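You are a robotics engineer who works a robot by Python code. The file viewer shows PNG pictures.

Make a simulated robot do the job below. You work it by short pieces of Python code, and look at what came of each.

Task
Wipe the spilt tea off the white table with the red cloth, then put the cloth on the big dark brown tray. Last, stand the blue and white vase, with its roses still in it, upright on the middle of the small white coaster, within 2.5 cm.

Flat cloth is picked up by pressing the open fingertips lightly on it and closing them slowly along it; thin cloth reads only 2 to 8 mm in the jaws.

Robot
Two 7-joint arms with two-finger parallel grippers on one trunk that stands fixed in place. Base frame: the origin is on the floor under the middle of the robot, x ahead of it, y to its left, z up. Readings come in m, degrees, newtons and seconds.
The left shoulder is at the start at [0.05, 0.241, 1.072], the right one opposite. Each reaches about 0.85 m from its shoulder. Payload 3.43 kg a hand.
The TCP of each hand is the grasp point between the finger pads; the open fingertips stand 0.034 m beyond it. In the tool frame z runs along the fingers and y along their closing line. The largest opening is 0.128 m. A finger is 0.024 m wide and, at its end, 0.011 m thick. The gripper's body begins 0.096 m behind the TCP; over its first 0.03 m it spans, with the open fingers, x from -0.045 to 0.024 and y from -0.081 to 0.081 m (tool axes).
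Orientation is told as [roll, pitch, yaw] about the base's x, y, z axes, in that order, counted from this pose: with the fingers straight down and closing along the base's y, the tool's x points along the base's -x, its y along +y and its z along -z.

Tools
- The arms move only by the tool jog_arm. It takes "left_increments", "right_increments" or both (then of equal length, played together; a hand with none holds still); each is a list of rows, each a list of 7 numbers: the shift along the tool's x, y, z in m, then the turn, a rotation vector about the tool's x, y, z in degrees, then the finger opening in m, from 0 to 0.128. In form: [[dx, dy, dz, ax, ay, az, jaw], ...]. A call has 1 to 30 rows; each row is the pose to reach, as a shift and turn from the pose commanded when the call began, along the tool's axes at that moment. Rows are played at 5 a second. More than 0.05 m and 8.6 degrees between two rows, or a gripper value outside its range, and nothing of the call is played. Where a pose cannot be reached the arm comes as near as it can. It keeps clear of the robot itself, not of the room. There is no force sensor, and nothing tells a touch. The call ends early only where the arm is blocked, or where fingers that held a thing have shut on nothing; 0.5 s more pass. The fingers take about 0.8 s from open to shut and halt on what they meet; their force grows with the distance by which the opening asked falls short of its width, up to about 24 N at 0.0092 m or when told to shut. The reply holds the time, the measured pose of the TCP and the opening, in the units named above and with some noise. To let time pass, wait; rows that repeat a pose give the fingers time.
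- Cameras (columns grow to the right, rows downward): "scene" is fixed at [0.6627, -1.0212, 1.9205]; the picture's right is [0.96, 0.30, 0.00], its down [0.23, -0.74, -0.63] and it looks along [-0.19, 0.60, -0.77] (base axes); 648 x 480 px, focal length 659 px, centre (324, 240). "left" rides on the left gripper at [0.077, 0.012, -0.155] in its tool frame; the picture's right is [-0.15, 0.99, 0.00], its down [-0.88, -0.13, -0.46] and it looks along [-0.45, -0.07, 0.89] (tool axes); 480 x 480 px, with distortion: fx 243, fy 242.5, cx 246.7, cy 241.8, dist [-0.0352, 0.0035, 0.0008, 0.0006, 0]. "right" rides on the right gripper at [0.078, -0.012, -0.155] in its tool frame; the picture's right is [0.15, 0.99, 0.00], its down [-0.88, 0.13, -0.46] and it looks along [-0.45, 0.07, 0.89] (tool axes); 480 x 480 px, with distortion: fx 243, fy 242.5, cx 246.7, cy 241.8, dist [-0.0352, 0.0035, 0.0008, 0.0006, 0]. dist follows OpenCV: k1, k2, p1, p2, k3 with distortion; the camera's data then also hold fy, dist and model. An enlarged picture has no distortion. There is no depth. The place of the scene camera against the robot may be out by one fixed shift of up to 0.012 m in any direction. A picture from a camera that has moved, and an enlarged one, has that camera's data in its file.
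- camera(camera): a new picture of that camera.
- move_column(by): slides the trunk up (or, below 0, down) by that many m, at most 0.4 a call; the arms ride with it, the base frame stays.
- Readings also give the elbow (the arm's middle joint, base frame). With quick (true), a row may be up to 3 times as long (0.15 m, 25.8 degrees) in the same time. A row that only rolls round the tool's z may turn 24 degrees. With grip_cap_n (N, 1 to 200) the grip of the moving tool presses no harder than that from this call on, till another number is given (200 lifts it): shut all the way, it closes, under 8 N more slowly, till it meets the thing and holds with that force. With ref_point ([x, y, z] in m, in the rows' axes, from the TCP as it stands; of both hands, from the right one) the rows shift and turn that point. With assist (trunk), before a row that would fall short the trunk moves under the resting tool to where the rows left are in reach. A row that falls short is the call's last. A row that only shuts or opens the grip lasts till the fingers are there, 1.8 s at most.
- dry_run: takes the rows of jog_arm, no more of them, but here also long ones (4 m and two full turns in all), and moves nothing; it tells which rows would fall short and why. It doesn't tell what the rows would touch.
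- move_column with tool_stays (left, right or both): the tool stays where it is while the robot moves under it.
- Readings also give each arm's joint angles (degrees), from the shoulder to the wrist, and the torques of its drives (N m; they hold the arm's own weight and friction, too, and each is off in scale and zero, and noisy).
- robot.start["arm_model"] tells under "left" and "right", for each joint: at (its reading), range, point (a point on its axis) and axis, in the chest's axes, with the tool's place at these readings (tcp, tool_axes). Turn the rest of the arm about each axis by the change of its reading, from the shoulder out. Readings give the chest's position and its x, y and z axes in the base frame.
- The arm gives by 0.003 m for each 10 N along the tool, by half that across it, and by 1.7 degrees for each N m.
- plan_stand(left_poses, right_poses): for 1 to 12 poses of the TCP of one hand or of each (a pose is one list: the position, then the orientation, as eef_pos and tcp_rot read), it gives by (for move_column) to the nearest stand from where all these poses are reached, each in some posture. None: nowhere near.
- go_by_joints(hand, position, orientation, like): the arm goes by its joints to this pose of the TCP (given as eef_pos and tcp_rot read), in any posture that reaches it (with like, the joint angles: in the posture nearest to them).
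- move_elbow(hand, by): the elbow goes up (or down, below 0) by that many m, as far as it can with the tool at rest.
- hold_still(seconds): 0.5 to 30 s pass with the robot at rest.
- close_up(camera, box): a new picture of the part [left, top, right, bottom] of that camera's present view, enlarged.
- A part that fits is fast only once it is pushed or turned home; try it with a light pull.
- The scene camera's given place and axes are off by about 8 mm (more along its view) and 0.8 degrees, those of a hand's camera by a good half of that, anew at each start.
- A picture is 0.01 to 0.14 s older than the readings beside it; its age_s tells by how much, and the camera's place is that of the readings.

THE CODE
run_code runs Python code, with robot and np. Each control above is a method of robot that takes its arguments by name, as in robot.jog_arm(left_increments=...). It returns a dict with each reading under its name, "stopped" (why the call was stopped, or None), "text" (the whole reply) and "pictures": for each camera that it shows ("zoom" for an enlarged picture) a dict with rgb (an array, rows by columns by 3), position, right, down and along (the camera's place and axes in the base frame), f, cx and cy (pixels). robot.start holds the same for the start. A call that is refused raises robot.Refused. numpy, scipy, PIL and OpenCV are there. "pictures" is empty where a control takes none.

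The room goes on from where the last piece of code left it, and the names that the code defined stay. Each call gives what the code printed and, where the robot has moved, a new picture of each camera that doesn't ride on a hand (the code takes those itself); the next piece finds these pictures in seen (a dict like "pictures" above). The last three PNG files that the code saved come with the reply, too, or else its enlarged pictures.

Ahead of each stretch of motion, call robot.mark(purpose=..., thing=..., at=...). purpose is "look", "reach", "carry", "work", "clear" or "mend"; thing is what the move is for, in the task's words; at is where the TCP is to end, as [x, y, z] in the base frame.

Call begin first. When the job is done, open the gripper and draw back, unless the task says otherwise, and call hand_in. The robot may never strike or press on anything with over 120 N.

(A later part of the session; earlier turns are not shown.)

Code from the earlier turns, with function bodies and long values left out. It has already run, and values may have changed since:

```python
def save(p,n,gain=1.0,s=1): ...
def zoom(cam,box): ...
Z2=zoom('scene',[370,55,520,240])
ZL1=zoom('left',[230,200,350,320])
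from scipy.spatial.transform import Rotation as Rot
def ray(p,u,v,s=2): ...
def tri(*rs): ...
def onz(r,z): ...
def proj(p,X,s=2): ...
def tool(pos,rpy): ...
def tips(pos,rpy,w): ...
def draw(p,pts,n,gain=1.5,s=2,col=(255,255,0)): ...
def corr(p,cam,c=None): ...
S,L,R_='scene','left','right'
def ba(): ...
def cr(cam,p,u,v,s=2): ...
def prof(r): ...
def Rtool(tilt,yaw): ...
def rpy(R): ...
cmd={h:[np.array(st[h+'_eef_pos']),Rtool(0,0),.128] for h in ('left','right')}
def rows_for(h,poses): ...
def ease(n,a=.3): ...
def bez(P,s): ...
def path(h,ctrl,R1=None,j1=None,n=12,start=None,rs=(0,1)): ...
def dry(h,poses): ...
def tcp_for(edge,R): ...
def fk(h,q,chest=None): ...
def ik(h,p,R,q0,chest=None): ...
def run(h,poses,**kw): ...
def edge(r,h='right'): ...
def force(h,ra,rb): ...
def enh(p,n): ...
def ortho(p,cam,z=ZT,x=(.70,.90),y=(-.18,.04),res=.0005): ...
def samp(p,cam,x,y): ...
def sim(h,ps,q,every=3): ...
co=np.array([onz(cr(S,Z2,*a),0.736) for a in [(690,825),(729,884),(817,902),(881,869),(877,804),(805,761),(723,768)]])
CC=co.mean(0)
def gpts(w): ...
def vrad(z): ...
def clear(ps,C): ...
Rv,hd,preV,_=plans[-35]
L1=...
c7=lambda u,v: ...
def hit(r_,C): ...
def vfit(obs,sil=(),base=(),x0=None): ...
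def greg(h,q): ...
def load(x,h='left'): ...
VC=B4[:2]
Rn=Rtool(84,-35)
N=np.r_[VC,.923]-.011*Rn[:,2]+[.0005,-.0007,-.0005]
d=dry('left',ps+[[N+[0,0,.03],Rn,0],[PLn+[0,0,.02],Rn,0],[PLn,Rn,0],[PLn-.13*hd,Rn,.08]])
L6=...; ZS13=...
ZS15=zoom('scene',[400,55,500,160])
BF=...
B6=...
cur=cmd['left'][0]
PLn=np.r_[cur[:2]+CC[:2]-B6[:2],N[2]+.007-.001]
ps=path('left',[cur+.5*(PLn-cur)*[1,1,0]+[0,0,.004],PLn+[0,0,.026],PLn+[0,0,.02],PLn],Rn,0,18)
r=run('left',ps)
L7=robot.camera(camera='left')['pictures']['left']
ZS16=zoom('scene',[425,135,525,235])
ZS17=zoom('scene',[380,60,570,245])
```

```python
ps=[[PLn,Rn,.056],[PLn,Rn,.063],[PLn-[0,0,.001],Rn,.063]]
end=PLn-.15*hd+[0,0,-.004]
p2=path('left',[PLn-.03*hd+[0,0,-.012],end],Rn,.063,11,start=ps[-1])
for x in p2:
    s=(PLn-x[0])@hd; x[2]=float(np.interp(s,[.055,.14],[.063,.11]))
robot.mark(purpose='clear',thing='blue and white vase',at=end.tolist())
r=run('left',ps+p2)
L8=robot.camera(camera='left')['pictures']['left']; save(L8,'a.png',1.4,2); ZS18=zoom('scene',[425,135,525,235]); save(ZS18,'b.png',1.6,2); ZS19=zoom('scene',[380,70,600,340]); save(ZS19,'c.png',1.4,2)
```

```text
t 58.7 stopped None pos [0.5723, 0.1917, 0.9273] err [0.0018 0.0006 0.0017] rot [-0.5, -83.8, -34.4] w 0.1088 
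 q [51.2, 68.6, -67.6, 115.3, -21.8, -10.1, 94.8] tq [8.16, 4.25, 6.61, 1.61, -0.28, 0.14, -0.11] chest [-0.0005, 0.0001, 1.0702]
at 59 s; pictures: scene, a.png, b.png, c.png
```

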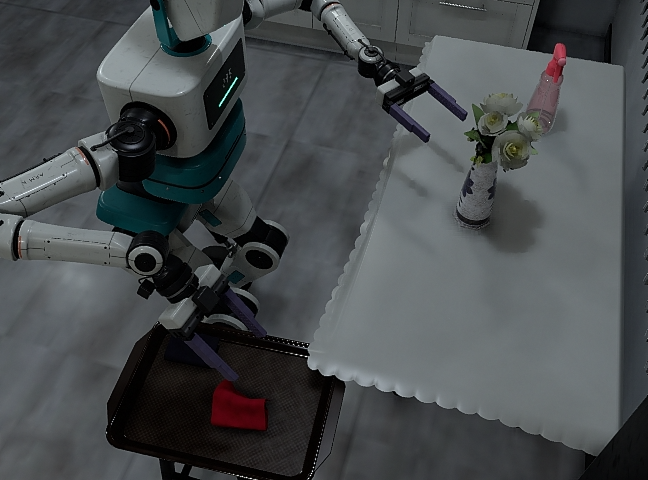

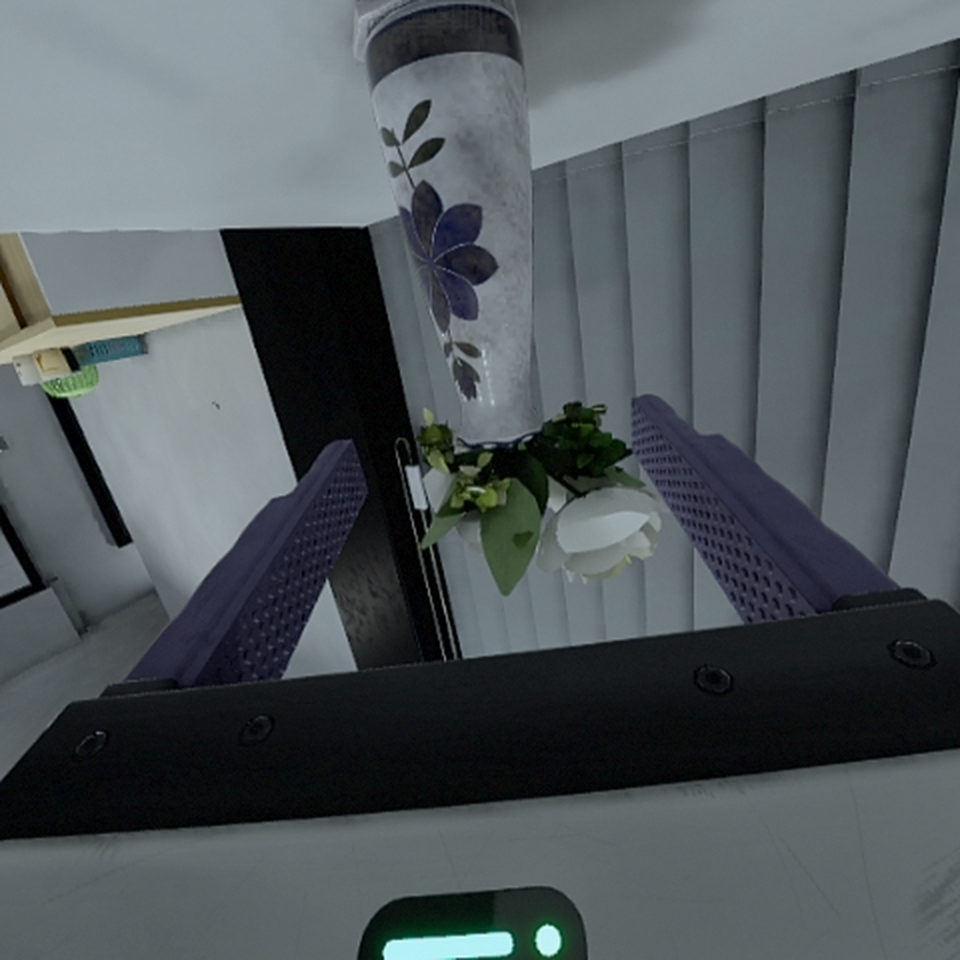

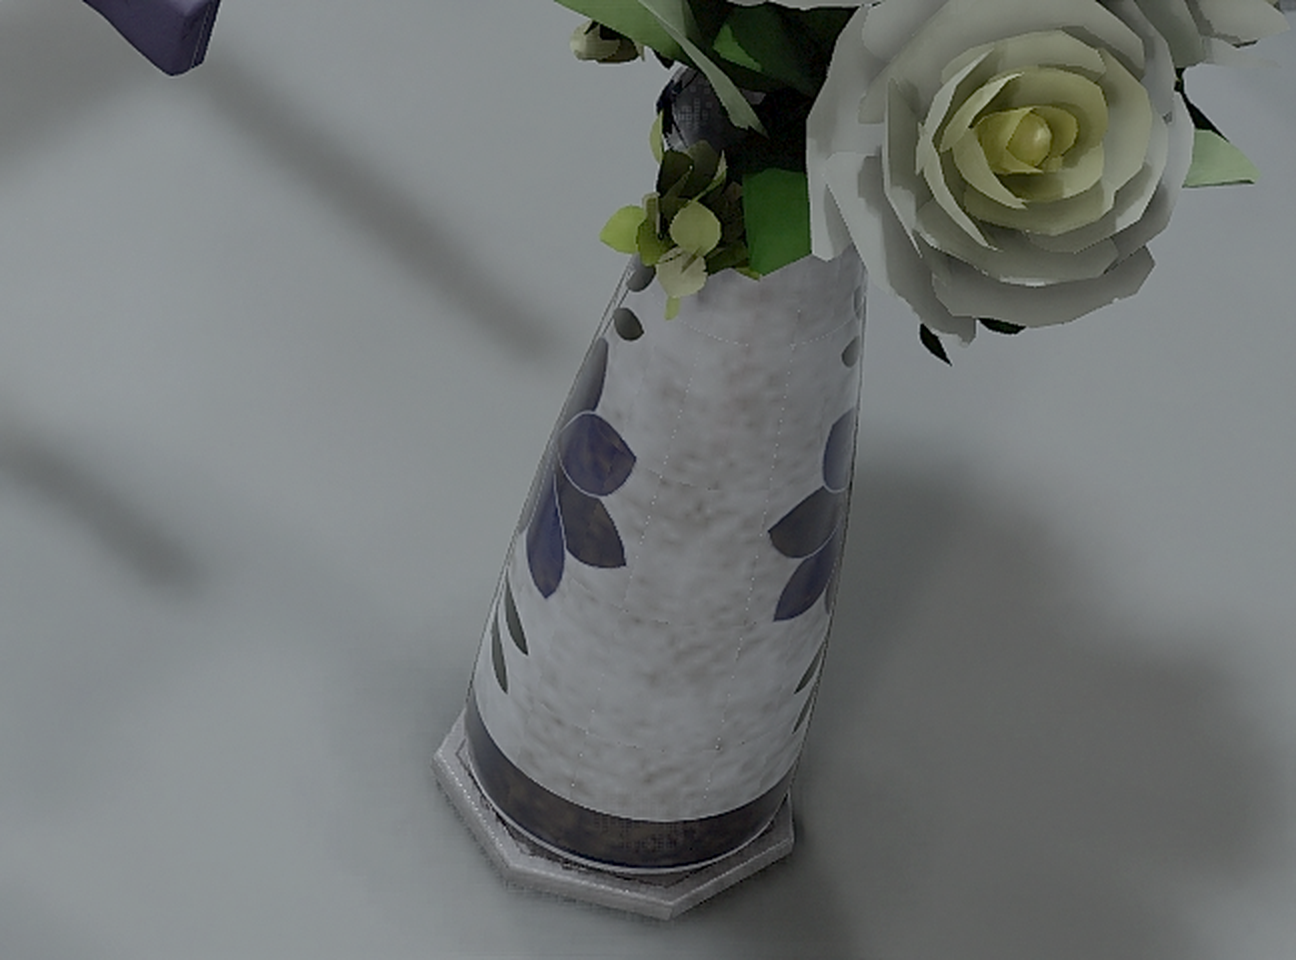

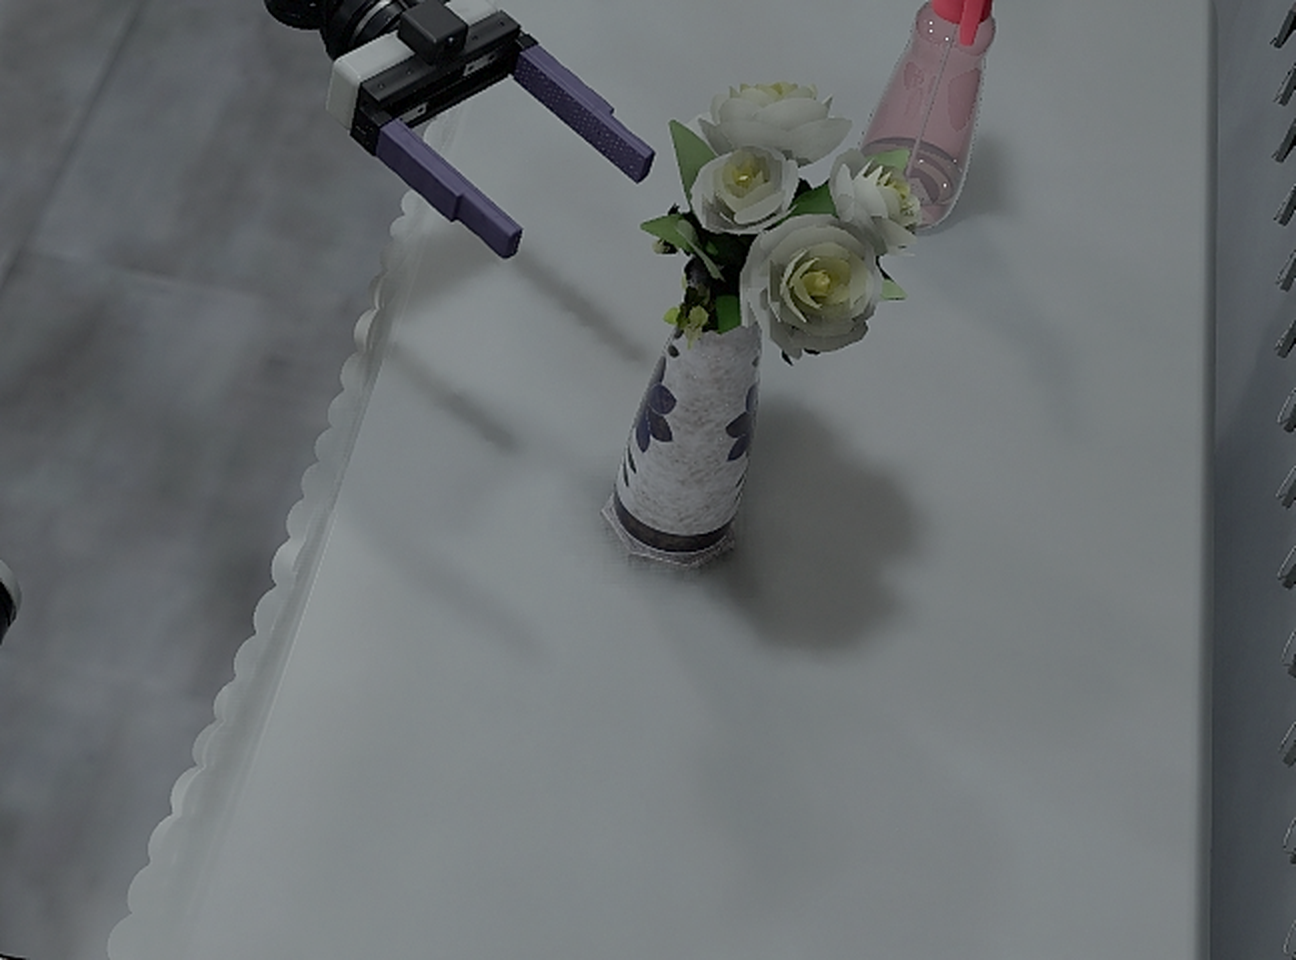

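```python
B8,RV8=vfit([(L,L8,'c',432,264),(L,L8,'A',482,206),(L,L8,'B',499,266),(L,L8,'C',478,319),(L,L8,'l1',431,100),(S,ZS18,'D',548,598),(S,ZS18,'E',625,566),(S,ZS18,'F',636,460),(S,ZS18,'G',768,532),(S,ZS18,'H',774,621)],
 [(S,ZS18,469,700),(S,ZS18,518,530),(S,ZS18,605,322),(S,ZS18,805,735),(S,ZS18,838,580),(S,ZS18,861,360)],
 [(S,ZS18,478,797),(S,ZS18,540,851),(S,ZS18,640,874),(S,ZS18,720,860),(S,ZS18,768,828)])
print('offset',B8[:2]-CC[:2],[onz(cr(S,ZS18,*a),.736)[:2]-co[i,:2] for i,a in enumerate([(436,755),(509,865),(672,898),(793,835)])])
# lean of the bouquet
A0=np.array([tri(cr(S,Z2,463,436),cr(L,L1,423,570))[0],BF[1][1],tri(cr(S,Z2,750,150),cr(L,L1,710,615))[0]])
A1t=[tri(cr(S,ZS19,692,346),cr(L,L8,425,409)),tri(cr(S,ZS19,640,225),cr(L,L8,420,549)),tri(cr(S,ZS19,909,150),cr(L,L8,637,452))];print(A0,A1t)
A1=np.array([a[0] for a in A1t]);Rb,e=Rot.align_vectors(A1-A1.mean(0),A0-A0.mean(0));print(Rb.as_rotvec(degrees=True),np.degrees(Rb.magnitude()),e)
ZS20=zoom('scene',[420,235,580,380]);save(ZS20,'a.png',1.4,2);enh(ZS20,'b.png')
```

```text
base [0.7013 0.0987 0.737 ] axis [-0.0018  0.0028  1.    ] tilt 0.2 dir 123.0 spin 7.1 lowest 0.7369 rms 0.42
offset [ 0.0002 -0.0001] [array([-0.0005,  0.001 ]), array([-0.0003,  0.0007]), array([-0.0002,  0.0008]), array([0.0003, 0.0017])]
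[[0.526  0.0994 0.9311]
 [0.4869 0.0834 1.0218]
 [0.6208 0.225  0.9966]] [(array([0.6852, 0.0496, 0.9344]), array([0.0012, 0.0012])), (array([0.6407, 0.0596, 1.0147]), array([0.0028, 0.0028])), (array([0.7847, 0.1641, 1.0033]), array([0.012, 0.012]))]
[ -7.1582 -10.1208  -9.6737] 15.724218276069502 0.013466919123510434
at 59 s; pictures: a.png, b.png
```

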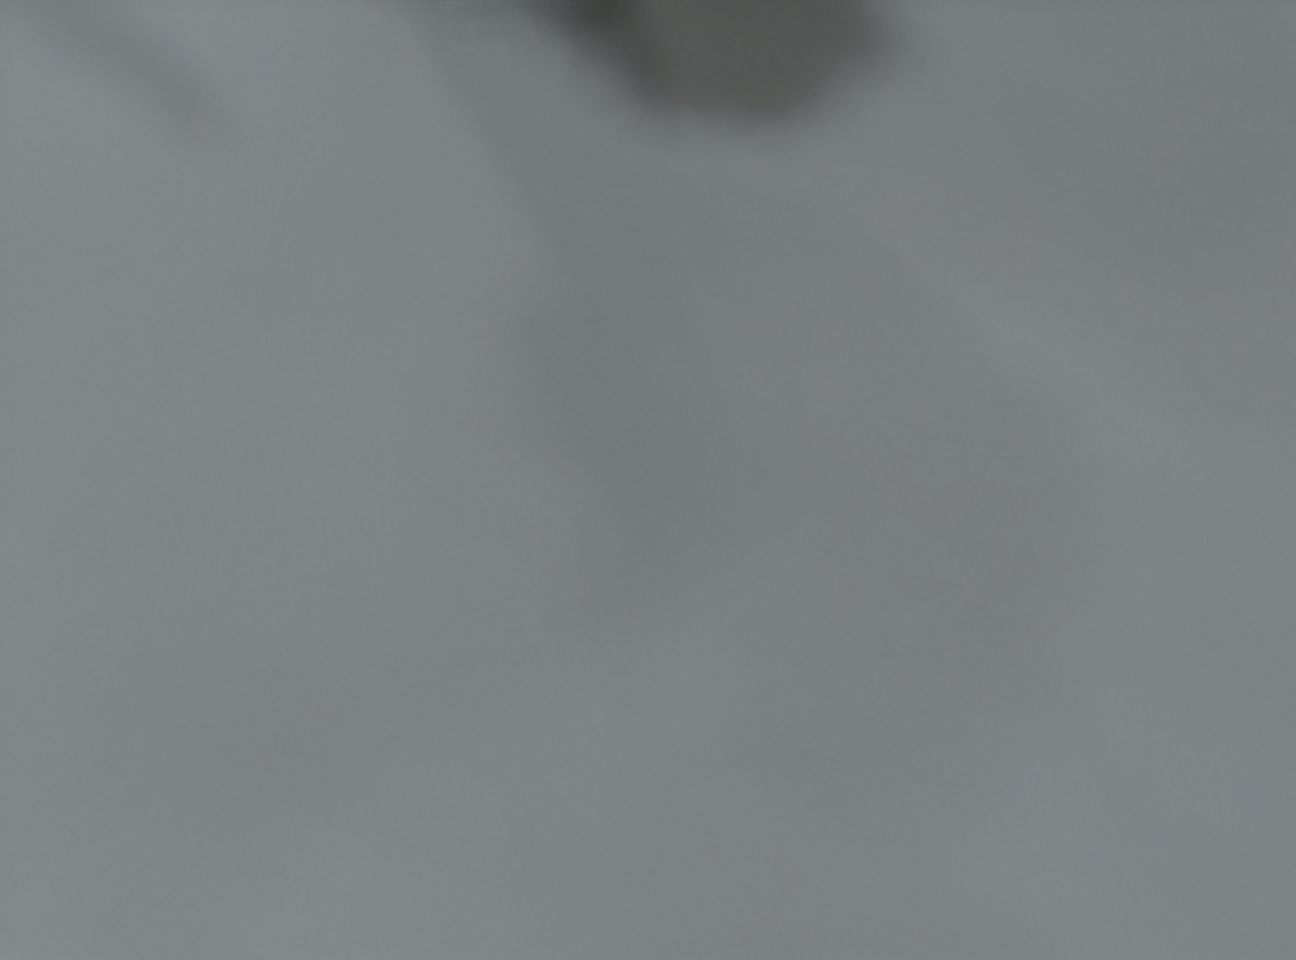

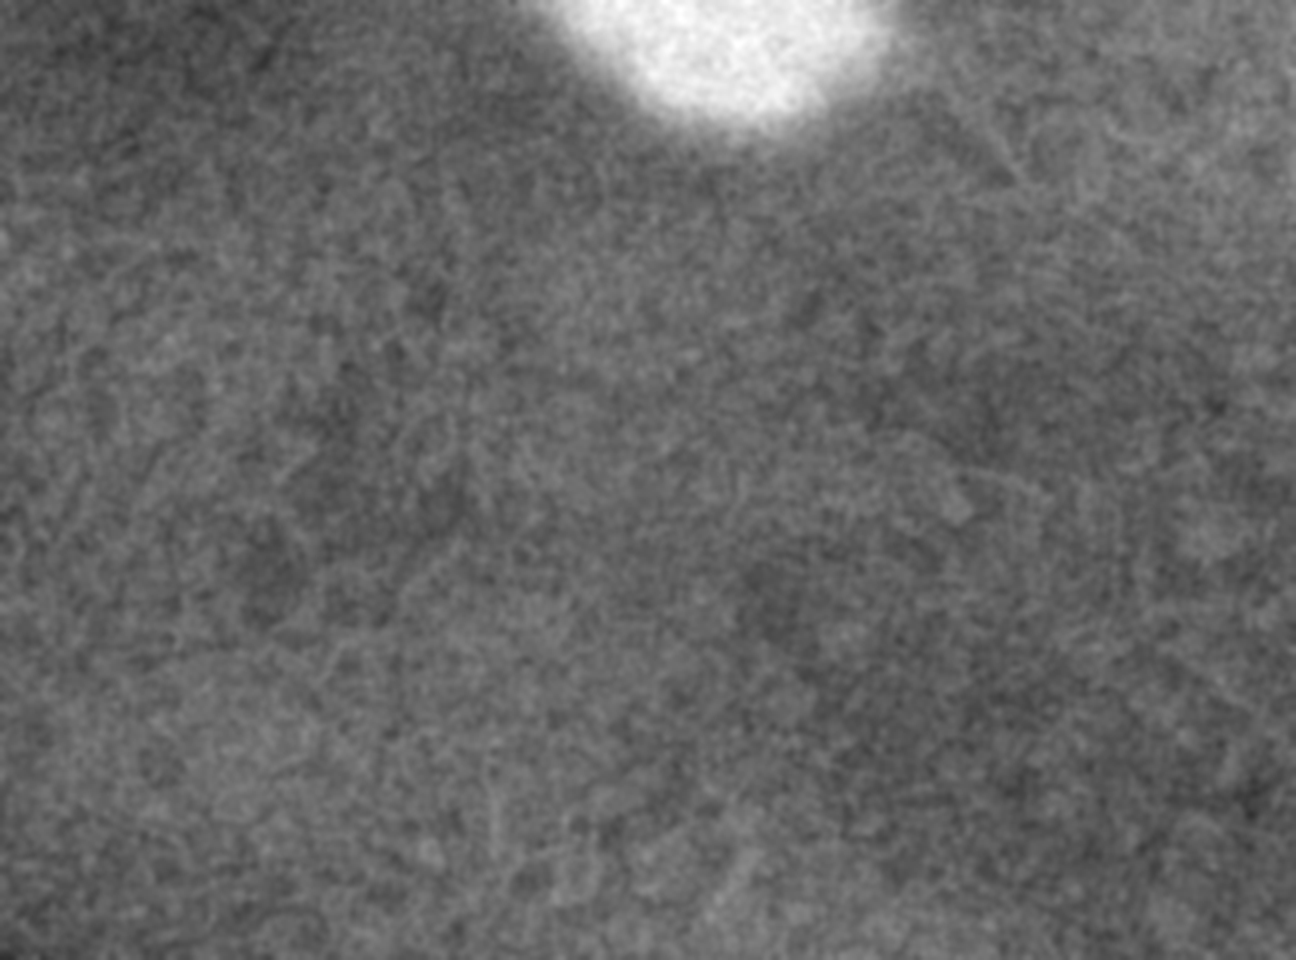

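Request:
hand_in()

```text
Handed in.
```

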